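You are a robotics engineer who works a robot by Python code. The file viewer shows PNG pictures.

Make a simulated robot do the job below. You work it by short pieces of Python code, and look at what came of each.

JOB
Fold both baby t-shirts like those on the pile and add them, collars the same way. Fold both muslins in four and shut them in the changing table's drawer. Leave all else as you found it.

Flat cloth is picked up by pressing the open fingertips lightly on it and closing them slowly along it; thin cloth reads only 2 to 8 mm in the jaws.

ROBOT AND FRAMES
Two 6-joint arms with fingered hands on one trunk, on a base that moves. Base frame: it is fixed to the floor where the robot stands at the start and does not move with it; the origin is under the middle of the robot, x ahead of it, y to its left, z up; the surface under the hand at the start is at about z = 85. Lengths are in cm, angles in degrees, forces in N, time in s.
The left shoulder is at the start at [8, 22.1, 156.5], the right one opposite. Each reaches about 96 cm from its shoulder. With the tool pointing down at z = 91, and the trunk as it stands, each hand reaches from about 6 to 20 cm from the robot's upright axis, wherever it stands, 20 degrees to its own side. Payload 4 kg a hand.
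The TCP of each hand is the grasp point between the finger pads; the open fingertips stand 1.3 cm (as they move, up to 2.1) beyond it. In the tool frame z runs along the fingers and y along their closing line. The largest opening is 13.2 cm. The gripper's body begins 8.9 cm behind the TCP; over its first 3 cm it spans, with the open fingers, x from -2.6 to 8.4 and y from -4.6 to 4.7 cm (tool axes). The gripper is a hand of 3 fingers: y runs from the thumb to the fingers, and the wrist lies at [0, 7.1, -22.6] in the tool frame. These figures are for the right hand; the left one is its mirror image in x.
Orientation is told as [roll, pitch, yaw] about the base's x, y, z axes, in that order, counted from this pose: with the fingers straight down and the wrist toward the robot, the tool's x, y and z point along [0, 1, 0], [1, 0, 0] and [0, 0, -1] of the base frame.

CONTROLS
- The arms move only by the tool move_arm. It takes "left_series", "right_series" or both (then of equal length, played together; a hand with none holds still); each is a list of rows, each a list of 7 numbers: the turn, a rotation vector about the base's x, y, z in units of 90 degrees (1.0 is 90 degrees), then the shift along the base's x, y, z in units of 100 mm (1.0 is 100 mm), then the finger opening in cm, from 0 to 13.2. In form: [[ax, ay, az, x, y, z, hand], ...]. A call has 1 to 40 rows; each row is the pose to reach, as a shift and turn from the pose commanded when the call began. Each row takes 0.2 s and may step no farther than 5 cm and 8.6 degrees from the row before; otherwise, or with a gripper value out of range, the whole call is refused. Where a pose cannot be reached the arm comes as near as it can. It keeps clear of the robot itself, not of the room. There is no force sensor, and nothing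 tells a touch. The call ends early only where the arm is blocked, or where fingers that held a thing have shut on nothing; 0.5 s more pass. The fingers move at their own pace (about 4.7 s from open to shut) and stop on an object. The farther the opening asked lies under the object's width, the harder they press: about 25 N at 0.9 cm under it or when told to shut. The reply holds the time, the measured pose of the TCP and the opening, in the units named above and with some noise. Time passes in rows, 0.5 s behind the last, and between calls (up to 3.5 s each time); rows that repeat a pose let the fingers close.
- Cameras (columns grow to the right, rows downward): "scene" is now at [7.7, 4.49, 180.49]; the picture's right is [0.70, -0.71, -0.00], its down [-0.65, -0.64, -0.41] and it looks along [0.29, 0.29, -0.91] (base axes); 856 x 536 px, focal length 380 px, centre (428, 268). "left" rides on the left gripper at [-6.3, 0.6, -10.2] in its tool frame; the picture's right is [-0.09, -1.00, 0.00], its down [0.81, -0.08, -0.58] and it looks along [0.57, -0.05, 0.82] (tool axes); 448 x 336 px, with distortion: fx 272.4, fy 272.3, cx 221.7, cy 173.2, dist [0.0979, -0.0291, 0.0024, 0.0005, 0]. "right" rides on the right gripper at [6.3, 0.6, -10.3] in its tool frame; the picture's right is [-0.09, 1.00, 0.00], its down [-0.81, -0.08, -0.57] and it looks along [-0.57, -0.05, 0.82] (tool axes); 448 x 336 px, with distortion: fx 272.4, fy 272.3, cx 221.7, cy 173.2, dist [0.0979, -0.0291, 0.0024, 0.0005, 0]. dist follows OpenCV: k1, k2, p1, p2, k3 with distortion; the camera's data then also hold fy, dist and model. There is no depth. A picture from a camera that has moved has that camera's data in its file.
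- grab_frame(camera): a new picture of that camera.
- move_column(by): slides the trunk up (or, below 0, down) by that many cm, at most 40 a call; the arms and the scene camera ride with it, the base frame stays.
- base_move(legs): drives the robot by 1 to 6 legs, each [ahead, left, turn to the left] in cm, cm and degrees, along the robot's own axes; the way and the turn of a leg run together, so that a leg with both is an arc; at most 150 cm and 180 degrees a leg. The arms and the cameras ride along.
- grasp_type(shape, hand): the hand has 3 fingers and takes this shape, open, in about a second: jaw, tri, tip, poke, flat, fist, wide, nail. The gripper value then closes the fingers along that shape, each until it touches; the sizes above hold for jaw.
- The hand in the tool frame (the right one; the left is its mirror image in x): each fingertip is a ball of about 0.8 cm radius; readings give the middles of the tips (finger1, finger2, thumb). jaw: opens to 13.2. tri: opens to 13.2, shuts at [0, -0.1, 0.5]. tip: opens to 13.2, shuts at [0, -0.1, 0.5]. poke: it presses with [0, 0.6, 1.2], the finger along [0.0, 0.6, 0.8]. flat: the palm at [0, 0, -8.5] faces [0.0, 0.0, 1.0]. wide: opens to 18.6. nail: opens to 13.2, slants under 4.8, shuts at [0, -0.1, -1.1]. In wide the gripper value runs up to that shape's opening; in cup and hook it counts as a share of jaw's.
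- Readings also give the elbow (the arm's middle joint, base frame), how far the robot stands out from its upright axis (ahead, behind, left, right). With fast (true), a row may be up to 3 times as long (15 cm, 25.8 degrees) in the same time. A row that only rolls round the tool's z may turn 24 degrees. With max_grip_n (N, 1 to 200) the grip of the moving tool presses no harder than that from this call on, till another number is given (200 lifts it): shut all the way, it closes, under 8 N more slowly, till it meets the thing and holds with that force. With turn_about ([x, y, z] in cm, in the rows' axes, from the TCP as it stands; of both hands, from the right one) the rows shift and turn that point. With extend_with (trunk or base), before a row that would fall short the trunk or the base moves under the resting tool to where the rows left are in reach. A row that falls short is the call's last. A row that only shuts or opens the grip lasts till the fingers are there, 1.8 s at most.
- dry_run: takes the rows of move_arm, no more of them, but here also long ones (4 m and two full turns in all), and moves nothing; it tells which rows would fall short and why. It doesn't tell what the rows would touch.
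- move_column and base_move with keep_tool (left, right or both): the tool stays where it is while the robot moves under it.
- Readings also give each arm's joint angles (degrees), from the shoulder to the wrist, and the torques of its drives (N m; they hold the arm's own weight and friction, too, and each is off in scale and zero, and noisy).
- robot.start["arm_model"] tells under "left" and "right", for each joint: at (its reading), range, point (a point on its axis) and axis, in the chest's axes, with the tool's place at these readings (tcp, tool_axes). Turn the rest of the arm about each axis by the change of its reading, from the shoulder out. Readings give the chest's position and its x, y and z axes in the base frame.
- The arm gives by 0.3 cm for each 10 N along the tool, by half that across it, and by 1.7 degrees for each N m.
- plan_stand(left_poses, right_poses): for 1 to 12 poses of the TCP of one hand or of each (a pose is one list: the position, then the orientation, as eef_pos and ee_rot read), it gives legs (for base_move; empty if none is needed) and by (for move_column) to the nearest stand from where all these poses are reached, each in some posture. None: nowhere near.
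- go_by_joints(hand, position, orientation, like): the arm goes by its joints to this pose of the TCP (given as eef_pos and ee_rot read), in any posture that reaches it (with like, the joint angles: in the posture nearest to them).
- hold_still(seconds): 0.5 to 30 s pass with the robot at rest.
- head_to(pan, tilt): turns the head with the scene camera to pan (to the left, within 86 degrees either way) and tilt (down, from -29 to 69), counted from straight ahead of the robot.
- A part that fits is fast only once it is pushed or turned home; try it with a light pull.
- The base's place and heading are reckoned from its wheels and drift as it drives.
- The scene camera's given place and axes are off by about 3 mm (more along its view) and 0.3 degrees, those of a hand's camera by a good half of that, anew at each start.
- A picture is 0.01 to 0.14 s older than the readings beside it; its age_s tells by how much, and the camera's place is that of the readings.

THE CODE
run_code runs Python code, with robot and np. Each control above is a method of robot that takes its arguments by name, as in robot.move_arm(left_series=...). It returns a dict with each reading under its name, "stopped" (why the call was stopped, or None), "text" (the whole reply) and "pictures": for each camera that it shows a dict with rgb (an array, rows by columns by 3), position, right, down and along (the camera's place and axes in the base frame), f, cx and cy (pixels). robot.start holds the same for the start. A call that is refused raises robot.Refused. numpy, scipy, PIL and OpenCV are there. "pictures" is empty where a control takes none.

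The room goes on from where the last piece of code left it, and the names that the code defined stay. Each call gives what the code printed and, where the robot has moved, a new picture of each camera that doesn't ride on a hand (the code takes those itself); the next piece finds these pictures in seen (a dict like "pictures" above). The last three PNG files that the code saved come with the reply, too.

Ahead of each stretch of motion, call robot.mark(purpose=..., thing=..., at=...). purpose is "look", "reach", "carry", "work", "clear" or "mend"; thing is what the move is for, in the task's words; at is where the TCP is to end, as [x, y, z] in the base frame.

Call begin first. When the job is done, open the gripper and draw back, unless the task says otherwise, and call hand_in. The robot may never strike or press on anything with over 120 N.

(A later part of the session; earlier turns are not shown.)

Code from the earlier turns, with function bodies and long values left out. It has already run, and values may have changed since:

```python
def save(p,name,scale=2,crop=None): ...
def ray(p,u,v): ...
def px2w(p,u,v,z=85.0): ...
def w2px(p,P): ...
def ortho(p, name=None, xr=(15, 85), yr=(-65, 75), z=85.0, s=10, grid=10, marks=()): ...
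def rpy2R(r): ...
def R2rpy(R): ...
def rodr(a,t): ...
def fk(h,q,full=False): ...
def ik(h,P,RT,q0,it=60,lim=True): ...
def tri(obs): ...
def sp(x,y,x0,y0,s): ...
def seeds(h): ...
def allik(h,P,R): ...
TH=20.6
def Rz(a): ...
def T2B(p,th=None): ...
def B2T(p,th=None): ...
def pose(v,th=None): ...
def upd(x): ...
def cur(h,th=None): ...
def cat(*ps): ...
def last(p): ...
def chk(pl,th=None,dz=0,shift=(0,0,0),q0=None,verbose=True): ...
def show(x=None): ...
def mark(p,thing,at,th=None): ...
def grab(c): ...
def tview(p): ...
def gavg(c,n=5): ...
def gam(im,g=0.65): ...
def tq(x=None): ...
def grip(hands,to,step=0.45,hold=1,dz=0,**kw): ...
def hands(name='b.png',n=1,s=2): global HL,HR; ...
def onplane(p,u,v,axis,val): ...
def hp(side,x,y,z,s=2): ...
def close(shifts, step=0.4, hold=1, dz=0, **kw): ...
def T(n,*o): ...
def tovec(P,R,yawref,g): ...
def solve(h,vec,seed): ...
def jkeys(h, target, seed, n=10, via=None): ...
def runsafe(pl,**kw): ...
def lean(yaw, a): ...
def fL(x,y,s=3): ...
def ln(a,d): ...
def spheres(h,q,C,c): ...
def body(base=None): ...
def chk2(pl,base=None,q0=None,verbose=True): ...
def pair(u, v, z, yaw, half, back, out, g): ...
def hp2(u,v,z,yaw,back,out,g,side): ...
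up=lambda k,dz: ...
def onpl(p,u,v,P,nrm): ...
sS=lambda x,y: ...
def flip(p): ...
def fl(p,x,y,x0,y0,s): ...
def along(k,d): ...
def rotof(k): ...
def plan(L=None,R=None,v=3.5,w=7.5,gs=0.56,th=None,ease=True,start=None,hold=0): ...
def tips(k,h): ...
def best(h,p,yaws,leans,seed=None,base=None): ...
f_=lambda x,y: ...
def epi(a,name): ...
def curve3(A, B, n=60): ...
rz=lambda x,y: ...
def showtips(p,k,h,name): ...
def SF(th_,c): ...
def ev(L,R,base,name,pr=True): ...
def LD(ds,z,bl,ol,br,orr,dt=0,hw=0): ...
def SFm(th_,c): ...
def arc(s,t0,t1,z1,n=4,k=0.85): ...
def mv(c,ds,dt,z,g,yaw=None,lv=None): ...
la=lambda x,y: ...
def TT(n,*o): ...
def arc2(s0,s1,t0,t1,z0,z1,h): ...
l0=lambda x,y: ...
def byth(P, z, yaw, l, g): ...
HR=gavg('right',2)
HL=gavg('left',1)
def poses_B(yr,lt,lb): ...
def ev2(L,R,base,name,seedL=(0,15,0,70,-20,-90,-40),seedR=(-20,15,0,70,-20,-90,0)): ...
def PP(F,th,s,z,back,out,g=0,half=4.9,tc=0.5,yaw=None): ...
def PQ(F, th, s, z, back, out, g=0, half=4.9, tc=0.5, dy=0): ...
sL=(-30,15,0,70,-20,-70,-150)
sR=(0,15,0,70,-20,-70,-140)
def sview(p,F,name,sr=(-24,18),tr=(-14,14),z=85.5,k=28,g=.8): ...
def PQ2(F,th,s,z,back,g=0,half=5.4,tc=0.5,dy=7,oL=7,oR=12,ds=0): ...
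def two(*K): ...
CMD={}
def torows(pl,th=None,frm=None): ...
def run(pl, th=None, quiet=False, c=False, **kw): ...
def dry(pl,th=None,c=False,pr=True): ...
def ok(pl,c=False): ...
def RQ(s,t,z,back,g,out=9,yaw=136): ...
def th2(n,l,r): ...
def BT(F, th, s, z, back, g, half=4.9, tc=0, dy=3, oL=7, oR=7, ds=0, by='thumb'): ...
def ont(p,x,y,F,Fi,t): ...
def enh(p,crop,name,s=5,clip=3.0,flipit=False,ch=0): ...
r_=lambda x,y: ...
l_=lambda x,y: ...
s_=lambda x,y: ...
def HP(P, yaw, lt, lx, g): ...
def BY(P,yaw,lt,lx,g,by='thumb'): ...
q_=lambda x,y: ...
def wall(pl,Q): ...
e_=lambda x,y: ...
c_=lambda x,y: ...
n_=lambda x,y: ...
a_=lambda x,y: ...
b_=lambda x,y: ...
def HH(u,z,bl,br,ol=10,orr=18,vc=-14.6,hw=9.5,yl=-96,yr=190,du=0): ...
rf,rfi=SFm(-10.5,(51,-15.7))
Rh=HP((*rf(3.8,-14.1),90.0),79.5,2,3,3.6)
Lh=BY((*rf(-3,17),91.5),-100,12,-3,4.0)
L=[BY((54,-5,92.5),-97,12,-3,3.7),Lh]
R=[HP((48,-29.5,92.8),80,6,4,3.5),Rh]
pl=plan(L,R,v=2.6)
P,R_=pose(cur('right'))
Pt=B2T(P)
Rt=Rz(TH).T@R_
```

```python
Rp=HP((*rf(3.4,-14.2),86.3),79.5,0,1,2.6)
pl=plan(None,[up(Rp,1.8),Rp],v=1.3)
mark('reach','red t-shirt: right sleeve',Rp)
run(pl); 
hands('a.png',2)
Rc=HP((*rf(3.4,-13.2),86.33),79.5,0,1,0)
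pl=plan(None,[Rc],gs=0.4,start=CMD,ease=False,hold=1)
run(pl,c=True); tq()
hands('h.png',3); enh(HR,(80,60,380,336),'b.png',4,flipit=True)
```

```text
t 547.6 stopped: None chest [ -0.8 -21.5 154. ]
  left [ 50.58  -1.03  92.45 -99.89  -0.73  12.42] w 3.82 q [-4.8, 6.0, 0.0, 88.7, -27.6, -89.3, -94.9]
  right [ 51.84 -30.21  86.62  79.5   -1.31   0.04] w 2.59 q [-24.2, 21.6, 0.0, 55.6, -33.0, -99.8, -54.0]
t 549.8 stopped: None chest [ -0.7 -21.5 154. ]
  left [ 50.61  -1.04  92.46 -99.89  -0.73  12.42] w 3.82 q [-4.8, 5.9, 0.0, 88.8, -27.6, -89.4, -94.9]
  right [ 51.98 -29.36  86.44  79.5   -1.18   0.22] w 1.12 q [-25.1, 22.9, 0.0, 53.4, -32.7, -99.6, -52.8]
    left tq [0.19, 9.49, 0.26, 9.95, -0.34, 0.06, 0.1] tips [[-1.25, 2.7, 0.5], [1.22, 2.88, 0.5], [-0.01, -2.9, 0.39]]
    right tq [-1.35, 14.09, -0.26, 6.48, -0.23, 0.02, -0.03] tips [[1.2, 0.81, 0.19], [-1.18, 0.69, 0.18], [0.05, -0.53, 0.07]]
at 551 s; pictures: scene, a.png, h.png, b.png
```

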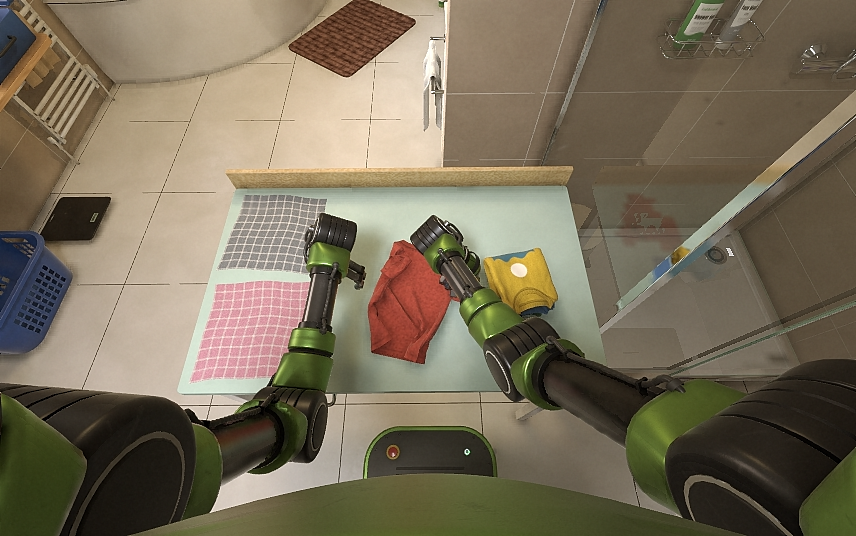

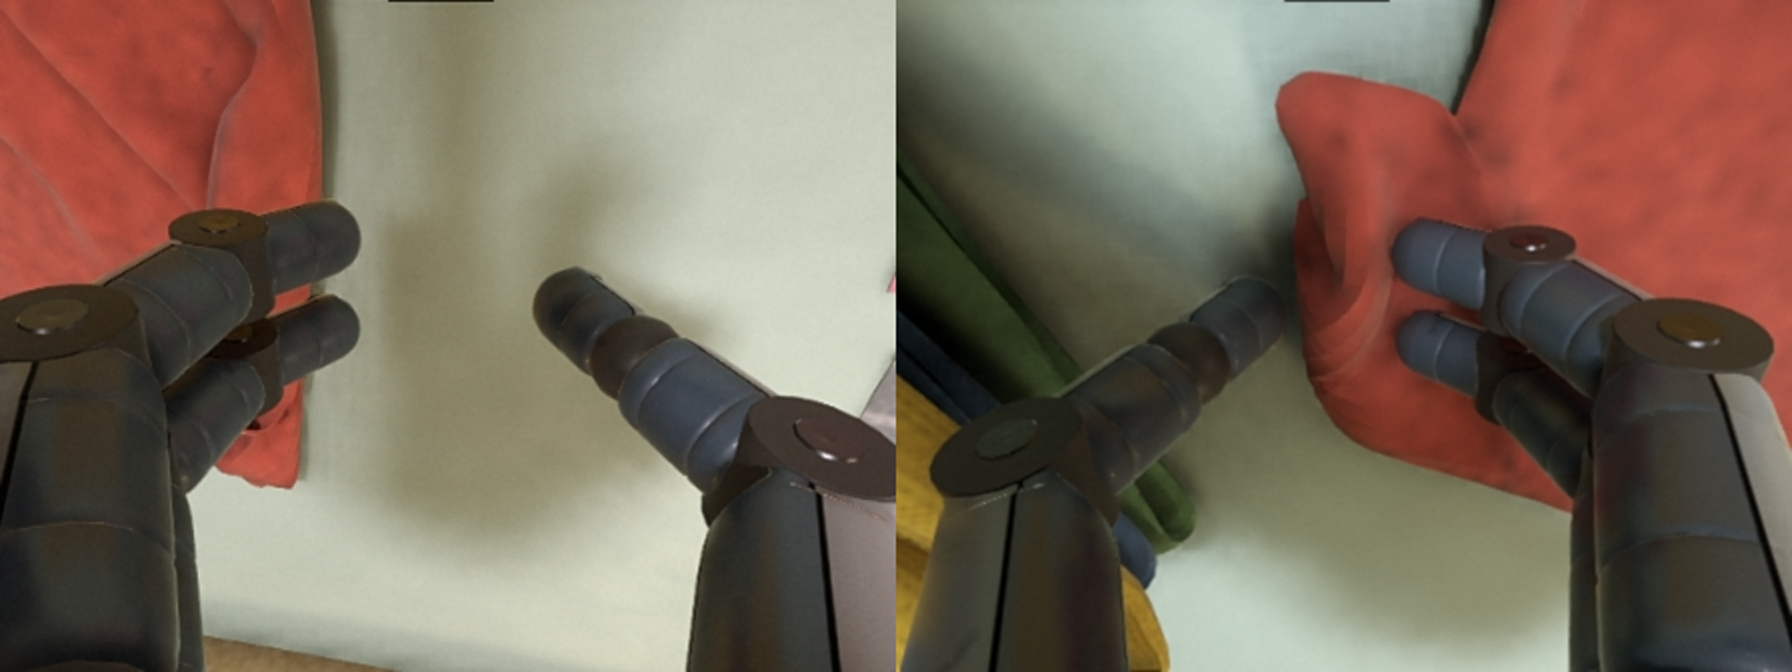

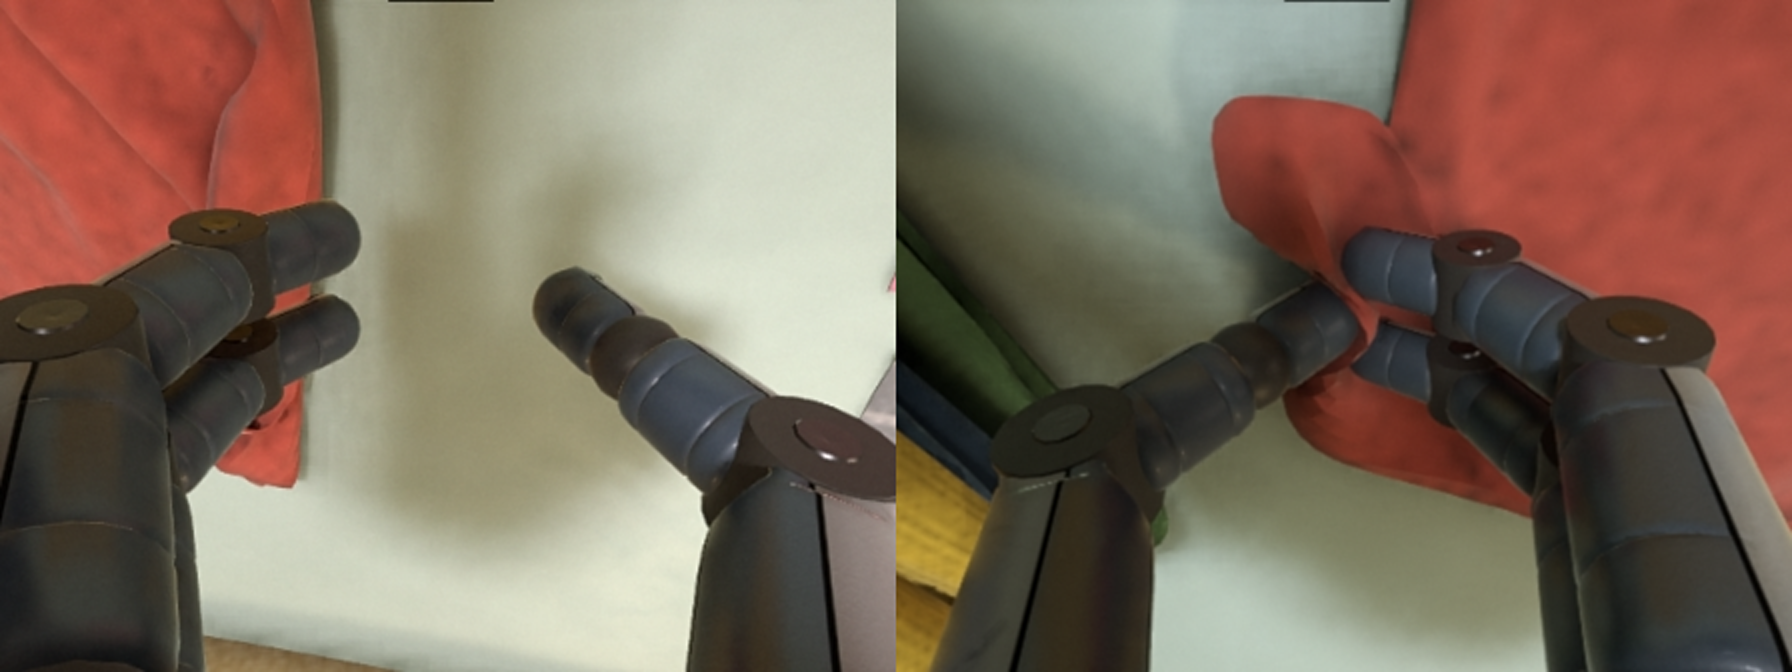

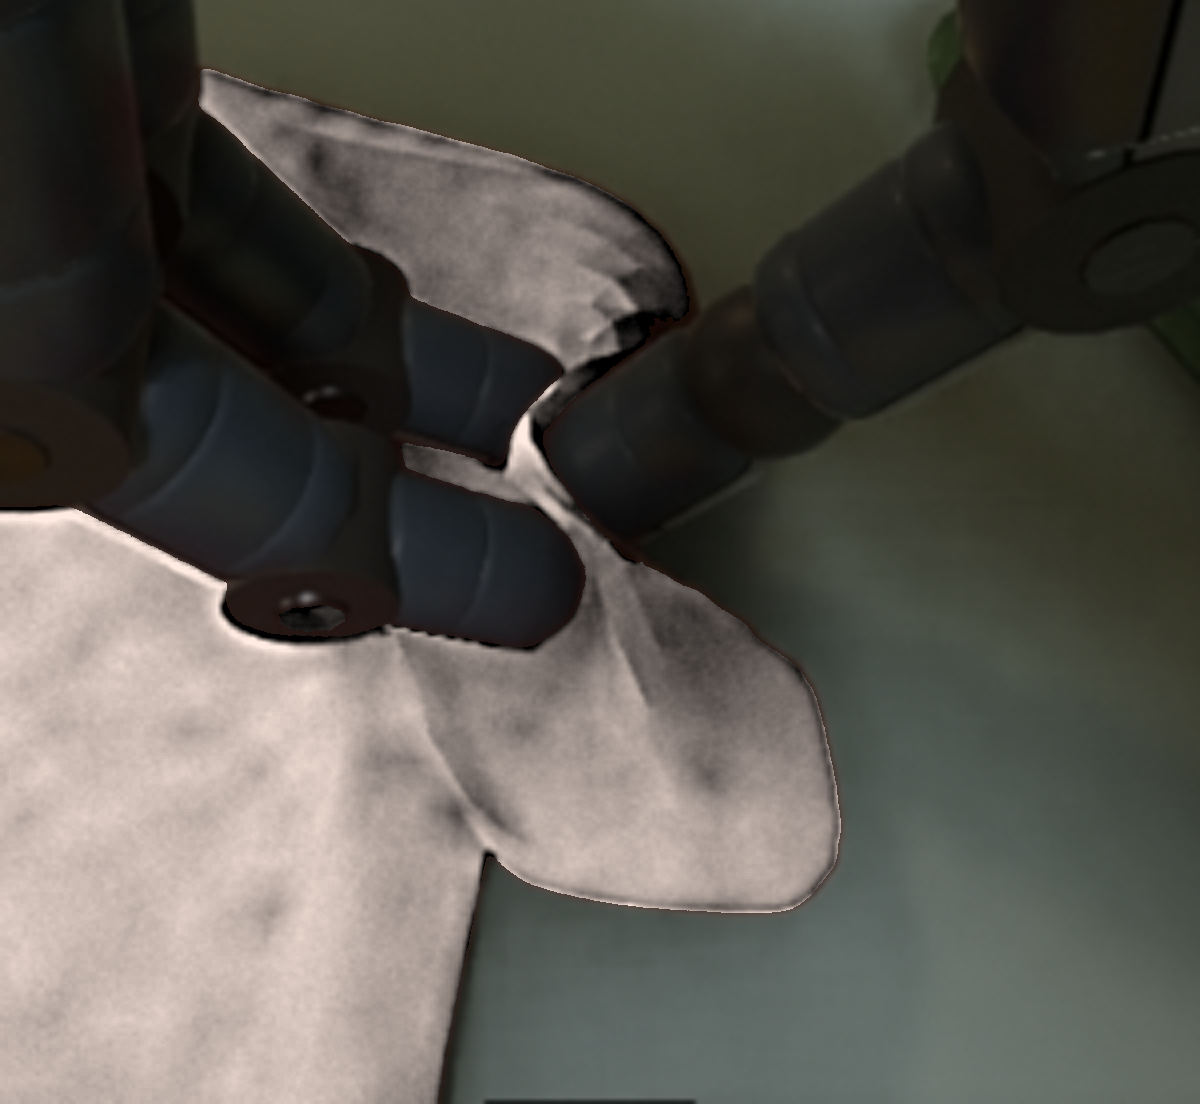

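```python
R=[HP((*rf(3.5,-12.3),88.8),79.5,1,2,0),HP((*rf(3.7,-9.5),91.3),79.5,3,3,0),HP((*rf(3.9,-6.0),92.0),79.5,5,4,0),HP((*rf(4.0,-4.2),91.4),79.5,7,4,0)]
pl=plan(None,R,v=1.5,start=CMD); Q=chk2(pl)
if ok(pl,True):
    mark('work','red t-shirt: fold right sleeve in',(*rf(4,-1),87.8))
    run(pl,c=True)
    hands('h.png',4); enh(HR,(40,60,400,336),'b.png',3,flipit=True)
    S=gavg('scene',5); sview(S,rf,'o.png',(-24,22),(-24,24),85.4,22)
```

```text
right 10 rows; bad [] err 0.0 min [ -31.   22.   54.  -33. -106.  -54.] max [ -25.   28.   62.  -27. -100.  -49.] step 4.0
  gap (np.float64(-0.8), 9, 'wrist', 'wrist') rightmost (np.float64(-49.6), 9, 'upper') lowest (np.float64(94.7), 0, 'palm')
every row is in reach
t 555.6 stopped: None chest [ -0.7 -21.4 154. ]
  left [ 50.62  -1.01  92.45 -99.89  -0.73  12.42] w 3.82 q [-4.8, 5.9, 0.0, 88.8, -27.6, -89.4, -94.9]
  right [ 54.14 -20.59  91.38  79.26  -5.22  -6.14] w 0.65 q [-30.8, 26.5, 0.0, 57.4, -27.2, -103.1, -48.8]
at 556 s; pictures: scene, h.png, b.png, o.png
```

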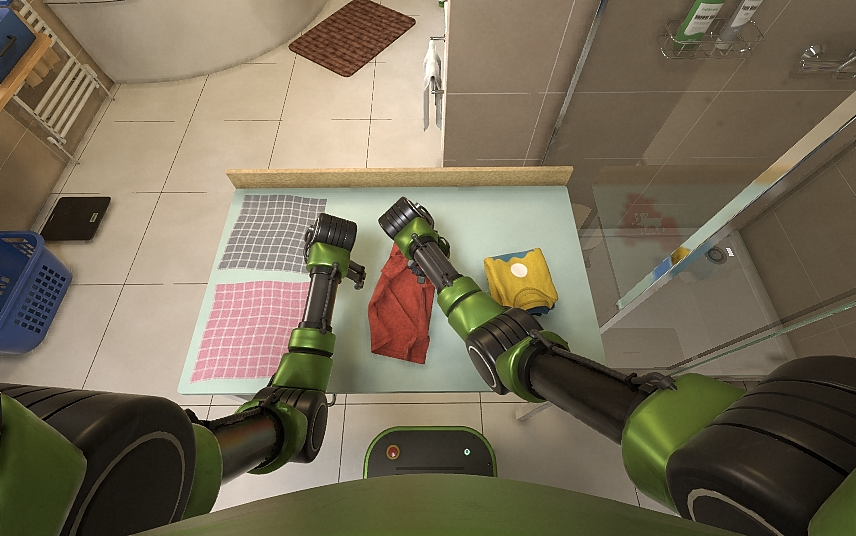

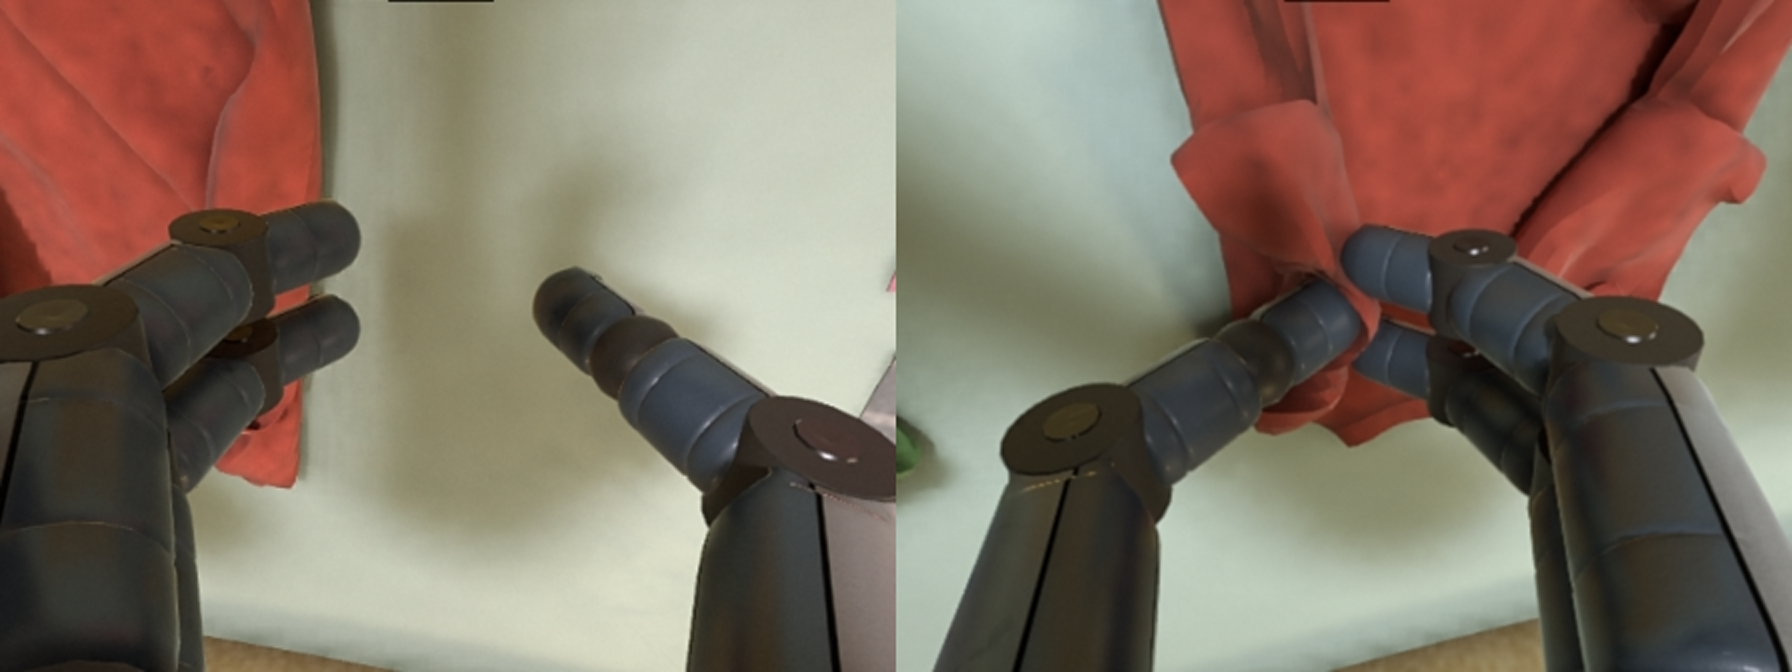

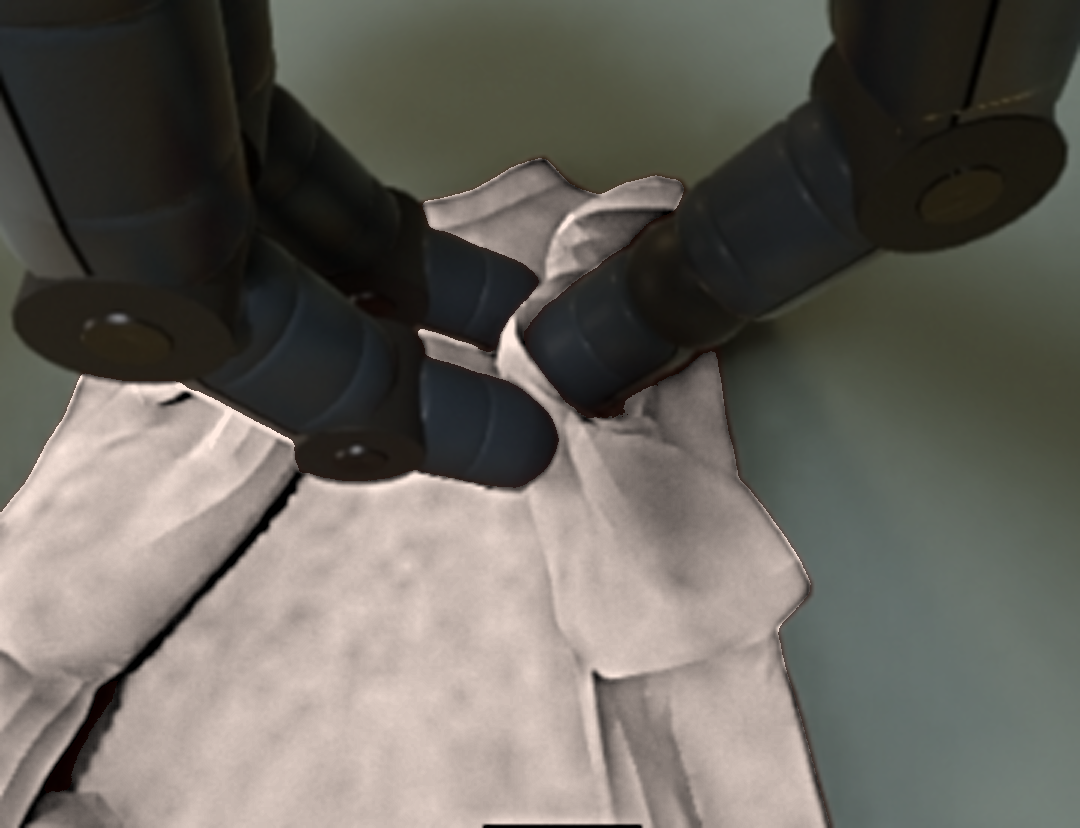

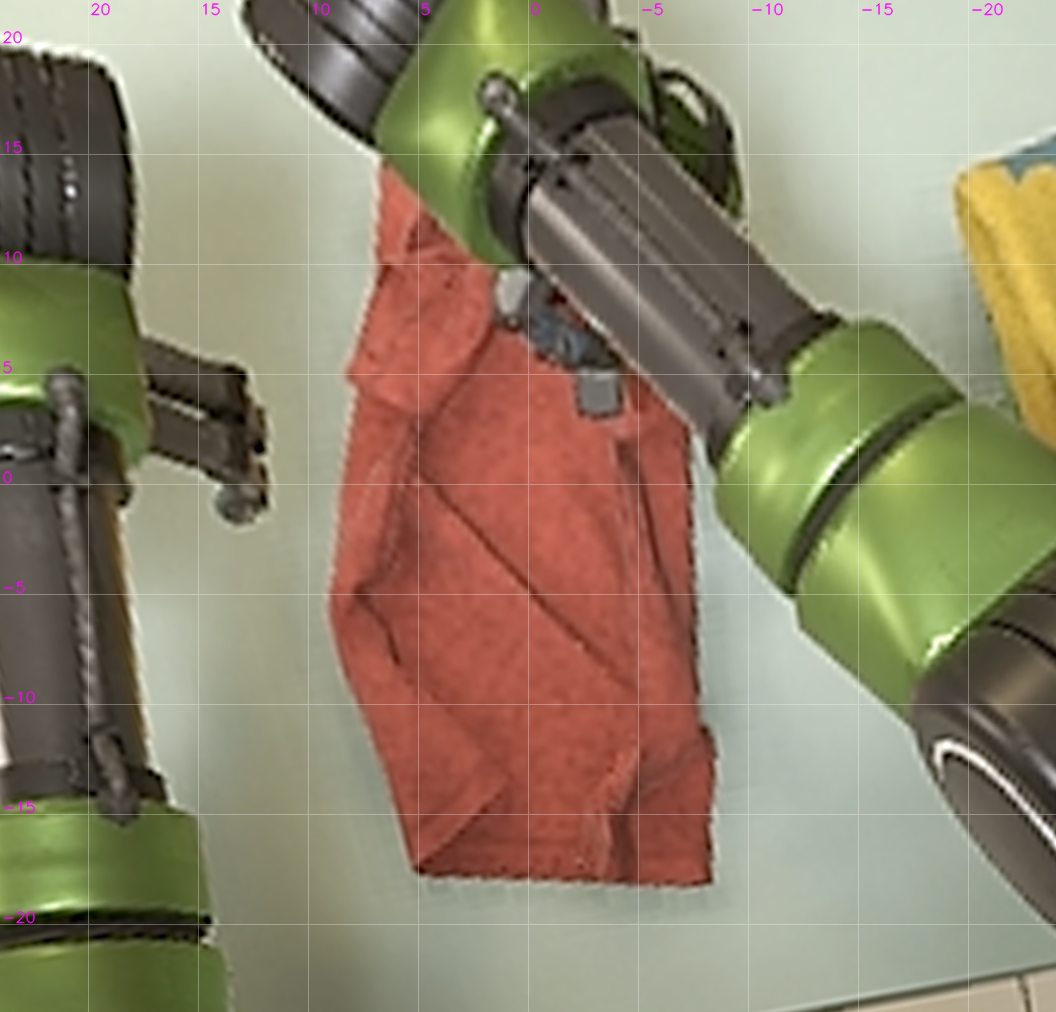

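```python
R=[HP((*rf(4.1,-2.3),90.0),79.5,13,4,0),HP((*rf(4.2,-1.1),87.8),79.5,17,4,0)]
L=[BY((*rf(-5,17.6),91.3),-100,13,-2,3.8),BY((*rf(-6.5,18),91.0),-100,14,0,3.6)]
pl=plan(L,R,v=1.3,start={'left':cur('left'),'right':CMD['right']}); Q=chk2(pl)
CMD['left']=cur('left')
if ok(pl,True):
    mark('work','red t-shirt: fold right sleeve in',R[-1])
    run(pl,c=True)
    hands('h.png',4); enh(HR,(40,60,400,336),'b.png',3,flipit=True)
    S=gavg('scene',5); sview(S,rf,'o.png',(-24,22),(-24,24),85.4,22)
```

```text
left 6 rows; bad [] err 0.0 min [  -4.    3.   89.  -27.  -90. -100.] max [ -1.   6.  91. -26. -89. -96.] step 1.0
right 6 rows; bad [] err 0.0 min [ -31.   27.   49.  -26. -101.  -48.] max [-30.  28.  56. -20. -90. -46.] step 3.0
  gap (np.float64(-0.2), 0, 'wrist', 'wrist') rightmost (np.float64(-49.6), 0, 'upper') lowest (np.float64(95.0), 5, 'palm')
every row is in reach
t 557.8 stopped: None chest [ -0.7 -21.4 154. ]
  left [ 47.5    0.75  92.01 -99.94   1.9   13.68] w 3.56 q [-1.8, 2.5, 0.0, 92.2, -25.9, -90.2, -99.0]
  right [ 54.85 -17.57  87.83  79.39  -7.03 -15.89] w 0.65 q [-29.9, 27.3, 0.0, 50.7, -19.7, -90.7, -46.1]
at 558 s; pictures: scene, h.png, b.png, o.png
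```

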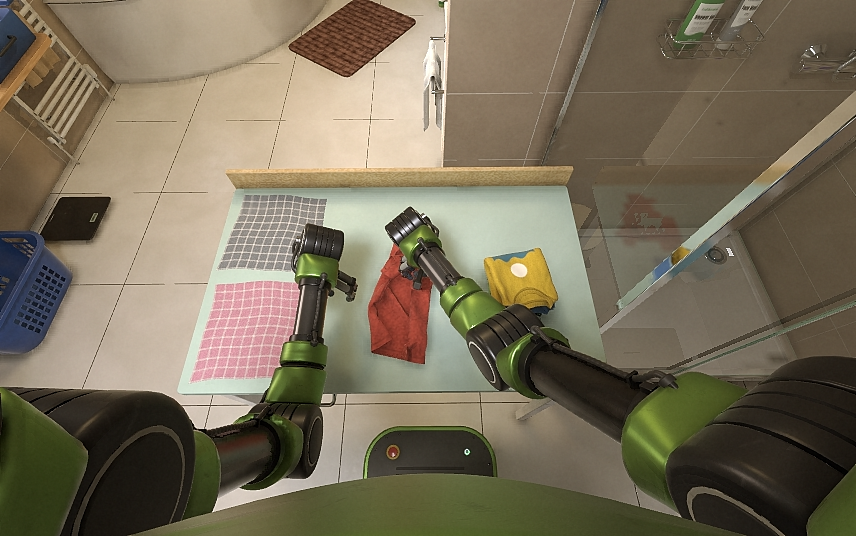

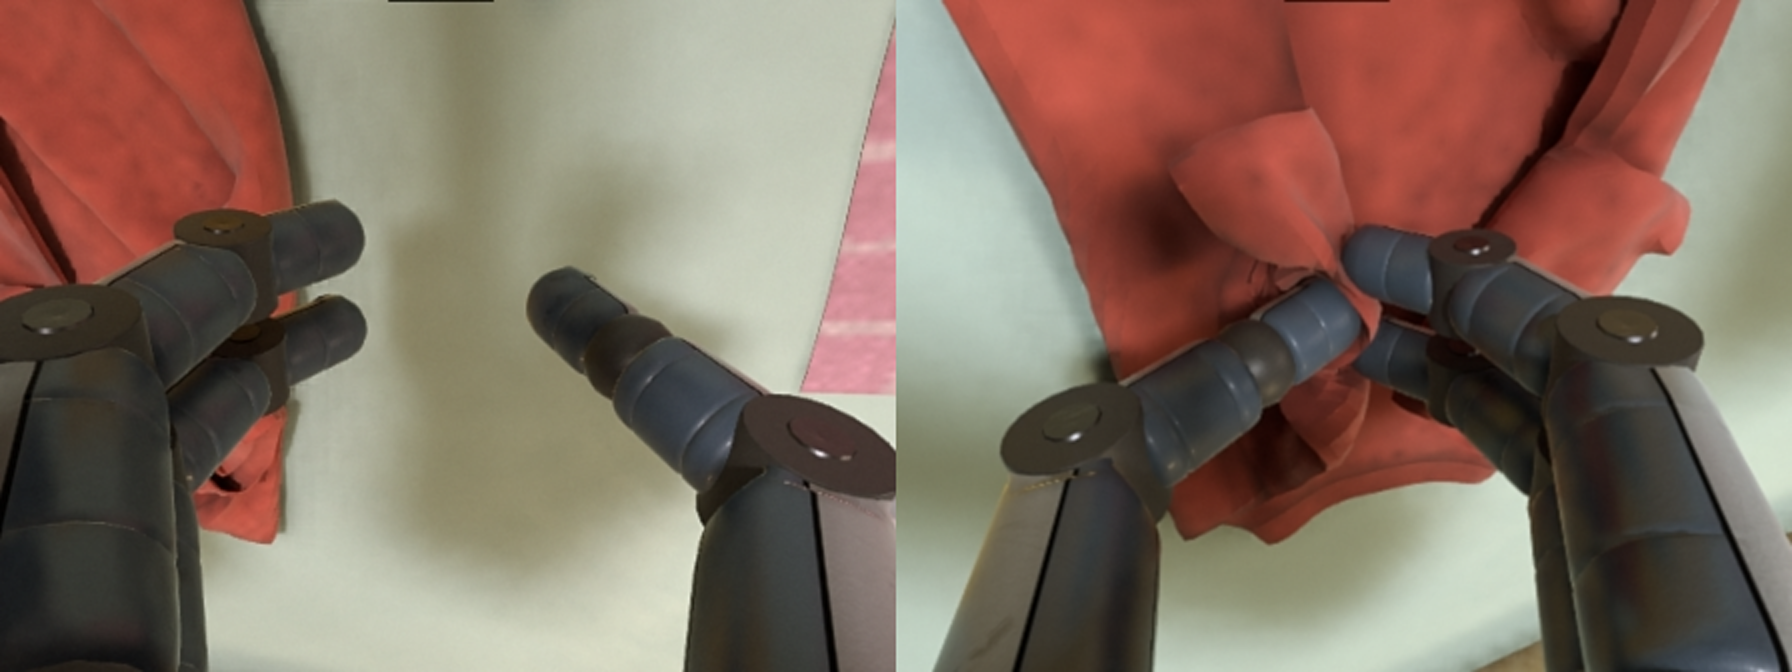

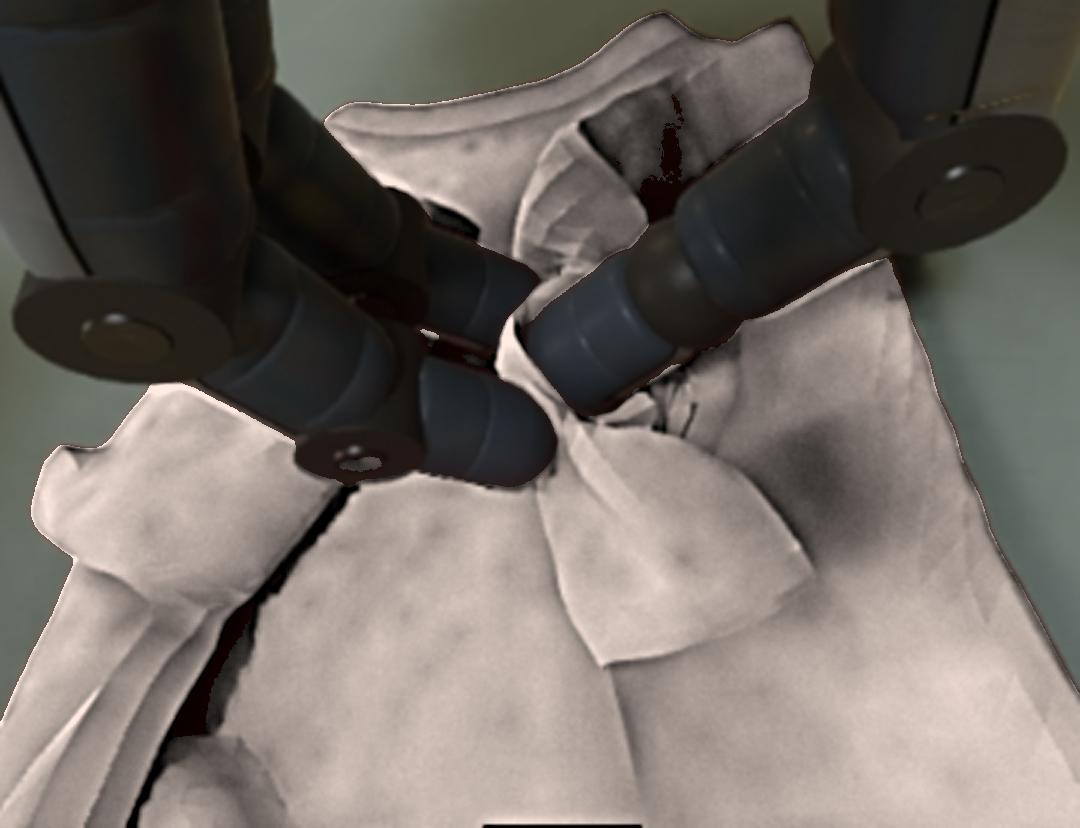

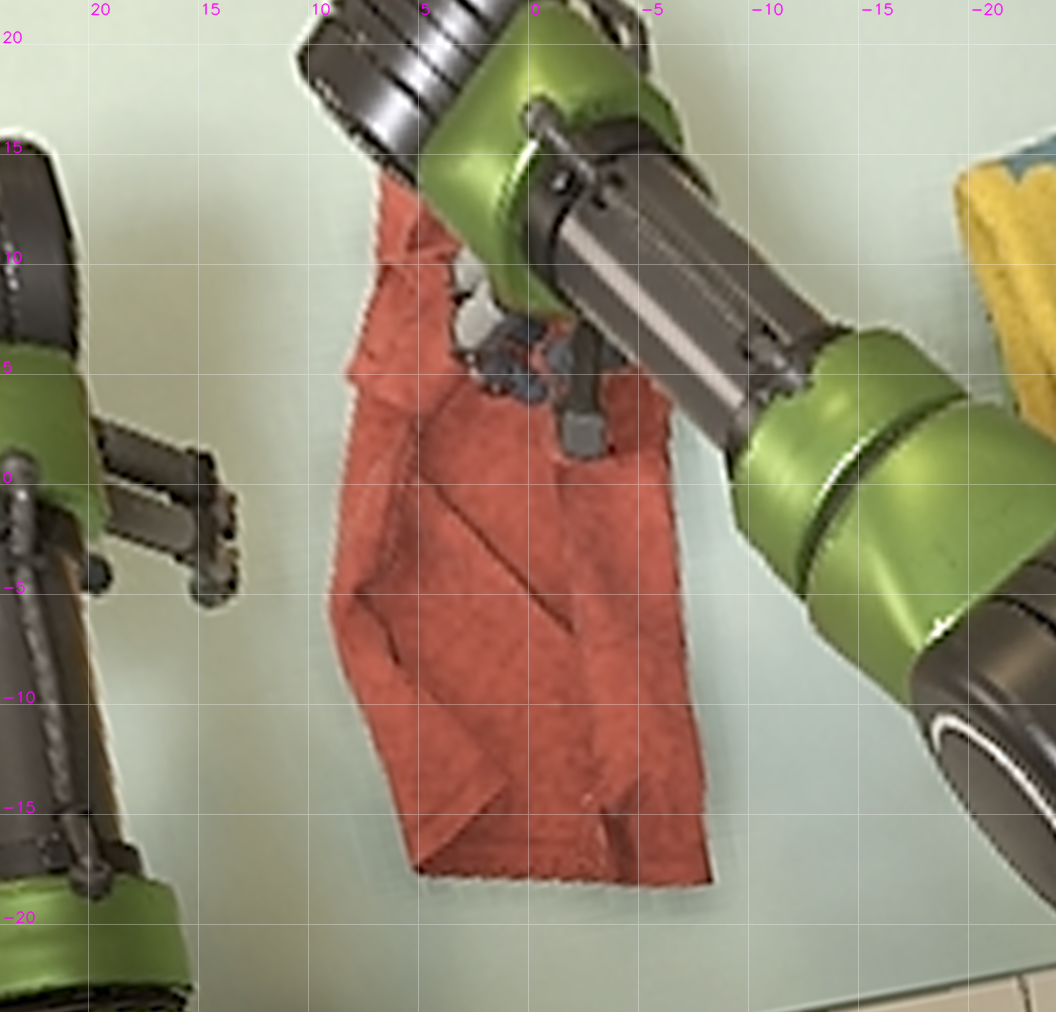

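```python
print([rfi(t) for t in tips(CMD['right'],'right')],tips(CMD['right'],'right'))
for n,x,y in [('shR',1185,540),('shR2',1215,525),('colR',1272,543),('colL',1490,478),('foldR',1110,355),('foldR2',1060,210),('foldR3',945,5)]:
    print(n,rfi(hp('r',x,y,85.4)),rfi(hp('r',x,y,86.2)))
for n,x,y in [('shL',275,542),('kink',238,178),('foldL',290,180),('foldL2',243,5)]:
    print(n,rfi(hp('l',x,y,85.4)),rfi(hp('l',x,y,86.4)),rfi(hp('l',x,y,87.4)))
K=[PQ2(rf,-10.5,12.3,z,b,3.8,half=5.4,tc=0,dy=7) for z,b in[(90,2),(86.35,2),(86.35,6)]]
for dz in(0,-4,-7): ev2(*two(*K),(0,0,0,dz),'dz %d'%dz,sL,sR)
```

```text
[array([ 3. , -0.2]), array([ 5.4, -0.2]), array([ 4.2, -1.8])] [[ 53.9 -16.4  87.5]
 [ 56.3 -16.9  87.6]
 [ 54.8 -18.2  87.2]]
shR [13.6 -6.7] [12.4 -6.5]
shR2 [13.3 -5.7] [12.2 -5.6]
colR [15.3 -4.1] [14.1 -4. ]
colL [15.7  4.8] [14.5  4.3]
foldR [ 5.5 -6.5] [ 4.9 -6.3]
foldR2 [ 1.7 -6.2] [ 1.4 -6. ]
foldR3 [-1.9 -6.4] [-1.9 -6.2]
shL [14.9  6.4] [13.2  7. ] [11.6  7.7]
kink [-5.8  6.7] [-6.2  7.3] [-6.7  7.9]
foldL [-6.2  8.6] [-6.6  9.2] [-7.   9.6]
foldL2 [-10.9   7.5] [-11.    8.1] [-11.1   8.7]
dz 0 errL [0.0, 0.0, 0.0] errR [0.0, 0.0, 0.0]
    gap [(1.8, 'wri', 'wri'), (2.0, 'wri', 'wri'), (2.1, 'wri', 'wri')]
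    j6 [-41. -33. -29.] [-46. -39. -37.] j7 [-170. -170. -170.] [-126. -121. -116.]
dz -4 errL [0.0, 0.0, 0.0] errR [0.0, 0.0, 0.0]
    gap [(1.7, 'wri', 'wri'), (1.8, 'wri', 'wri'), (1.9, 'wri', 'wri')]
    j6 [-48. -41. -38.] [-52. -46. -44.] j7 [-170. -170. -170.] [-130. -126. -122.]
dz -7 errL [0.0, 0.0, 0.0] errR [0.0, 0.0, 0.0]
    gap [(1.7, 'wri', 'wri'), (1.7, 'wri', 'wri'), (1.8, 'wri', 'wri')]
    j6 [-53. -47. -43.] [-57. -51. -49.] j7 [-170. -170. -170.] [-132. -129. -126.]
at 558 s; pictures: none, as the robot has not moved
```

```python
R1=[BY((*rf(4.2,-1.4),87.3),79.5,18,4,2.0),BY((*rf(4.2,-0.3),87.4),79.5,18,4,2.7)]
Rs=PQ2(rf,-10.5,11.8,90.6,2,3.8,half=5.2,tc=0,dy=7)[1]
R2=[BY((*rf(4.4,-0.8),89.8),81,18,4,3.0),HP((*rf(8,-2.8),92.5),118,13,-4,3.4),Rs]
p1=plan(None,R1,v=1.0,gs=.55,start=CMD,ease=False); p2=plan(None,R2,v=2.4,w=8,start=last(p1)); pr=cat(p1,p2)
L2=[BY((*rf(-4.6,11.6),88.0),-100,3,0,3.2,'f'),BY((*rf(-4.5,10.0),86.95),-100,1,0,3.2,'f'),BY((*rf(-4.5,7),86.9),-100,1,0,3.2,'f'),BY((*rf(-4.5,4.3),86.9),-100,1,0,3.2,'f'),BY((*rf(-4.2,3.7),88.6),-101,2,0,3.3,'f'),BY((*rf(-2.5,4.2),91.2),-110,4,-1,3.4,'f')]
pl_=plan(L2,None,v=1.5,start=CMD)
def join(a,b,off):
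    # a: {'right':..}, b: {'left':..} starting off rows later
    (ha,A),(hb,B)=list(a.items())[0],list(b.items())[0]
    B=np.vstack([[CMD[hb]]*off,B]) if off else B
    n=max(len(A),len(B)); pad=lambda X:np.vstack([X]+[X[-1:]]*(n-len(X)))
    return {ha:pad(A),hb:pad(B)}
print(len(pr['right']),len(pl_['left']))
pl=join(pr,pl_,9); Q=chk2(pl); print(ok(pl,True))
```

```text
20 14
left 23 rows; bad [] err 0.0 min [ -21.    3.   76.  -39.  -94. -100.] max [ -1.   8.  91. -26. -87. -78.] step 4.0
right 23 rows; bad [] err 0.0 min [ -32.   20.   41.  -27.  -94. -126.] max [-22.  37.  64. -19. -47. -44.] step 8.0
  gap (np.float64(-1.4), 20, 'wrist', 'wrist') rightmost (np.float64(-49.6), 0, 'upper') lowest (np.float64(95.0), 0, 'palm')
every row is in reach
True
at 558 s; pictures: scene
```

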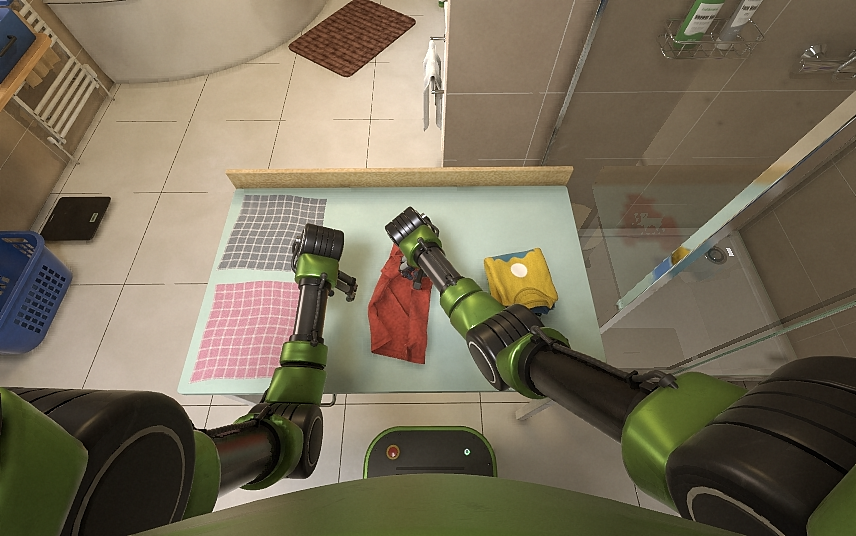

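```python
mark('work','red t-shirt: smooth the left side fold',L2[3])
run(pl,c=True)
hands('h.png',4)
S=gavg('scene',5); sview(S,rf,'o.png',(-24,22),(-24,24),85.4,22)
enh(HL,(0,0,448,336),'a.png',3,flipit=True)
```

```text
t 562.9 stopped: None chest [ -0.7 -21.5 154. ]
  left [  50.24   -8.8    91.6  -110.07    0.4     4.01] w 3.31 q [-19.4, 7.9, 0.0, 84.1, -36.1, -90.3, -90.9]
  right [ 61.6  -23.04  90.67 162.05  -4.24 -11.45] w 3.67 q [-21.7, 19.1, 0.0, 65.5, -23.0, -47.8, -126.1]
at 563 s; pictures: scene, h.png, o.png, a.png
```

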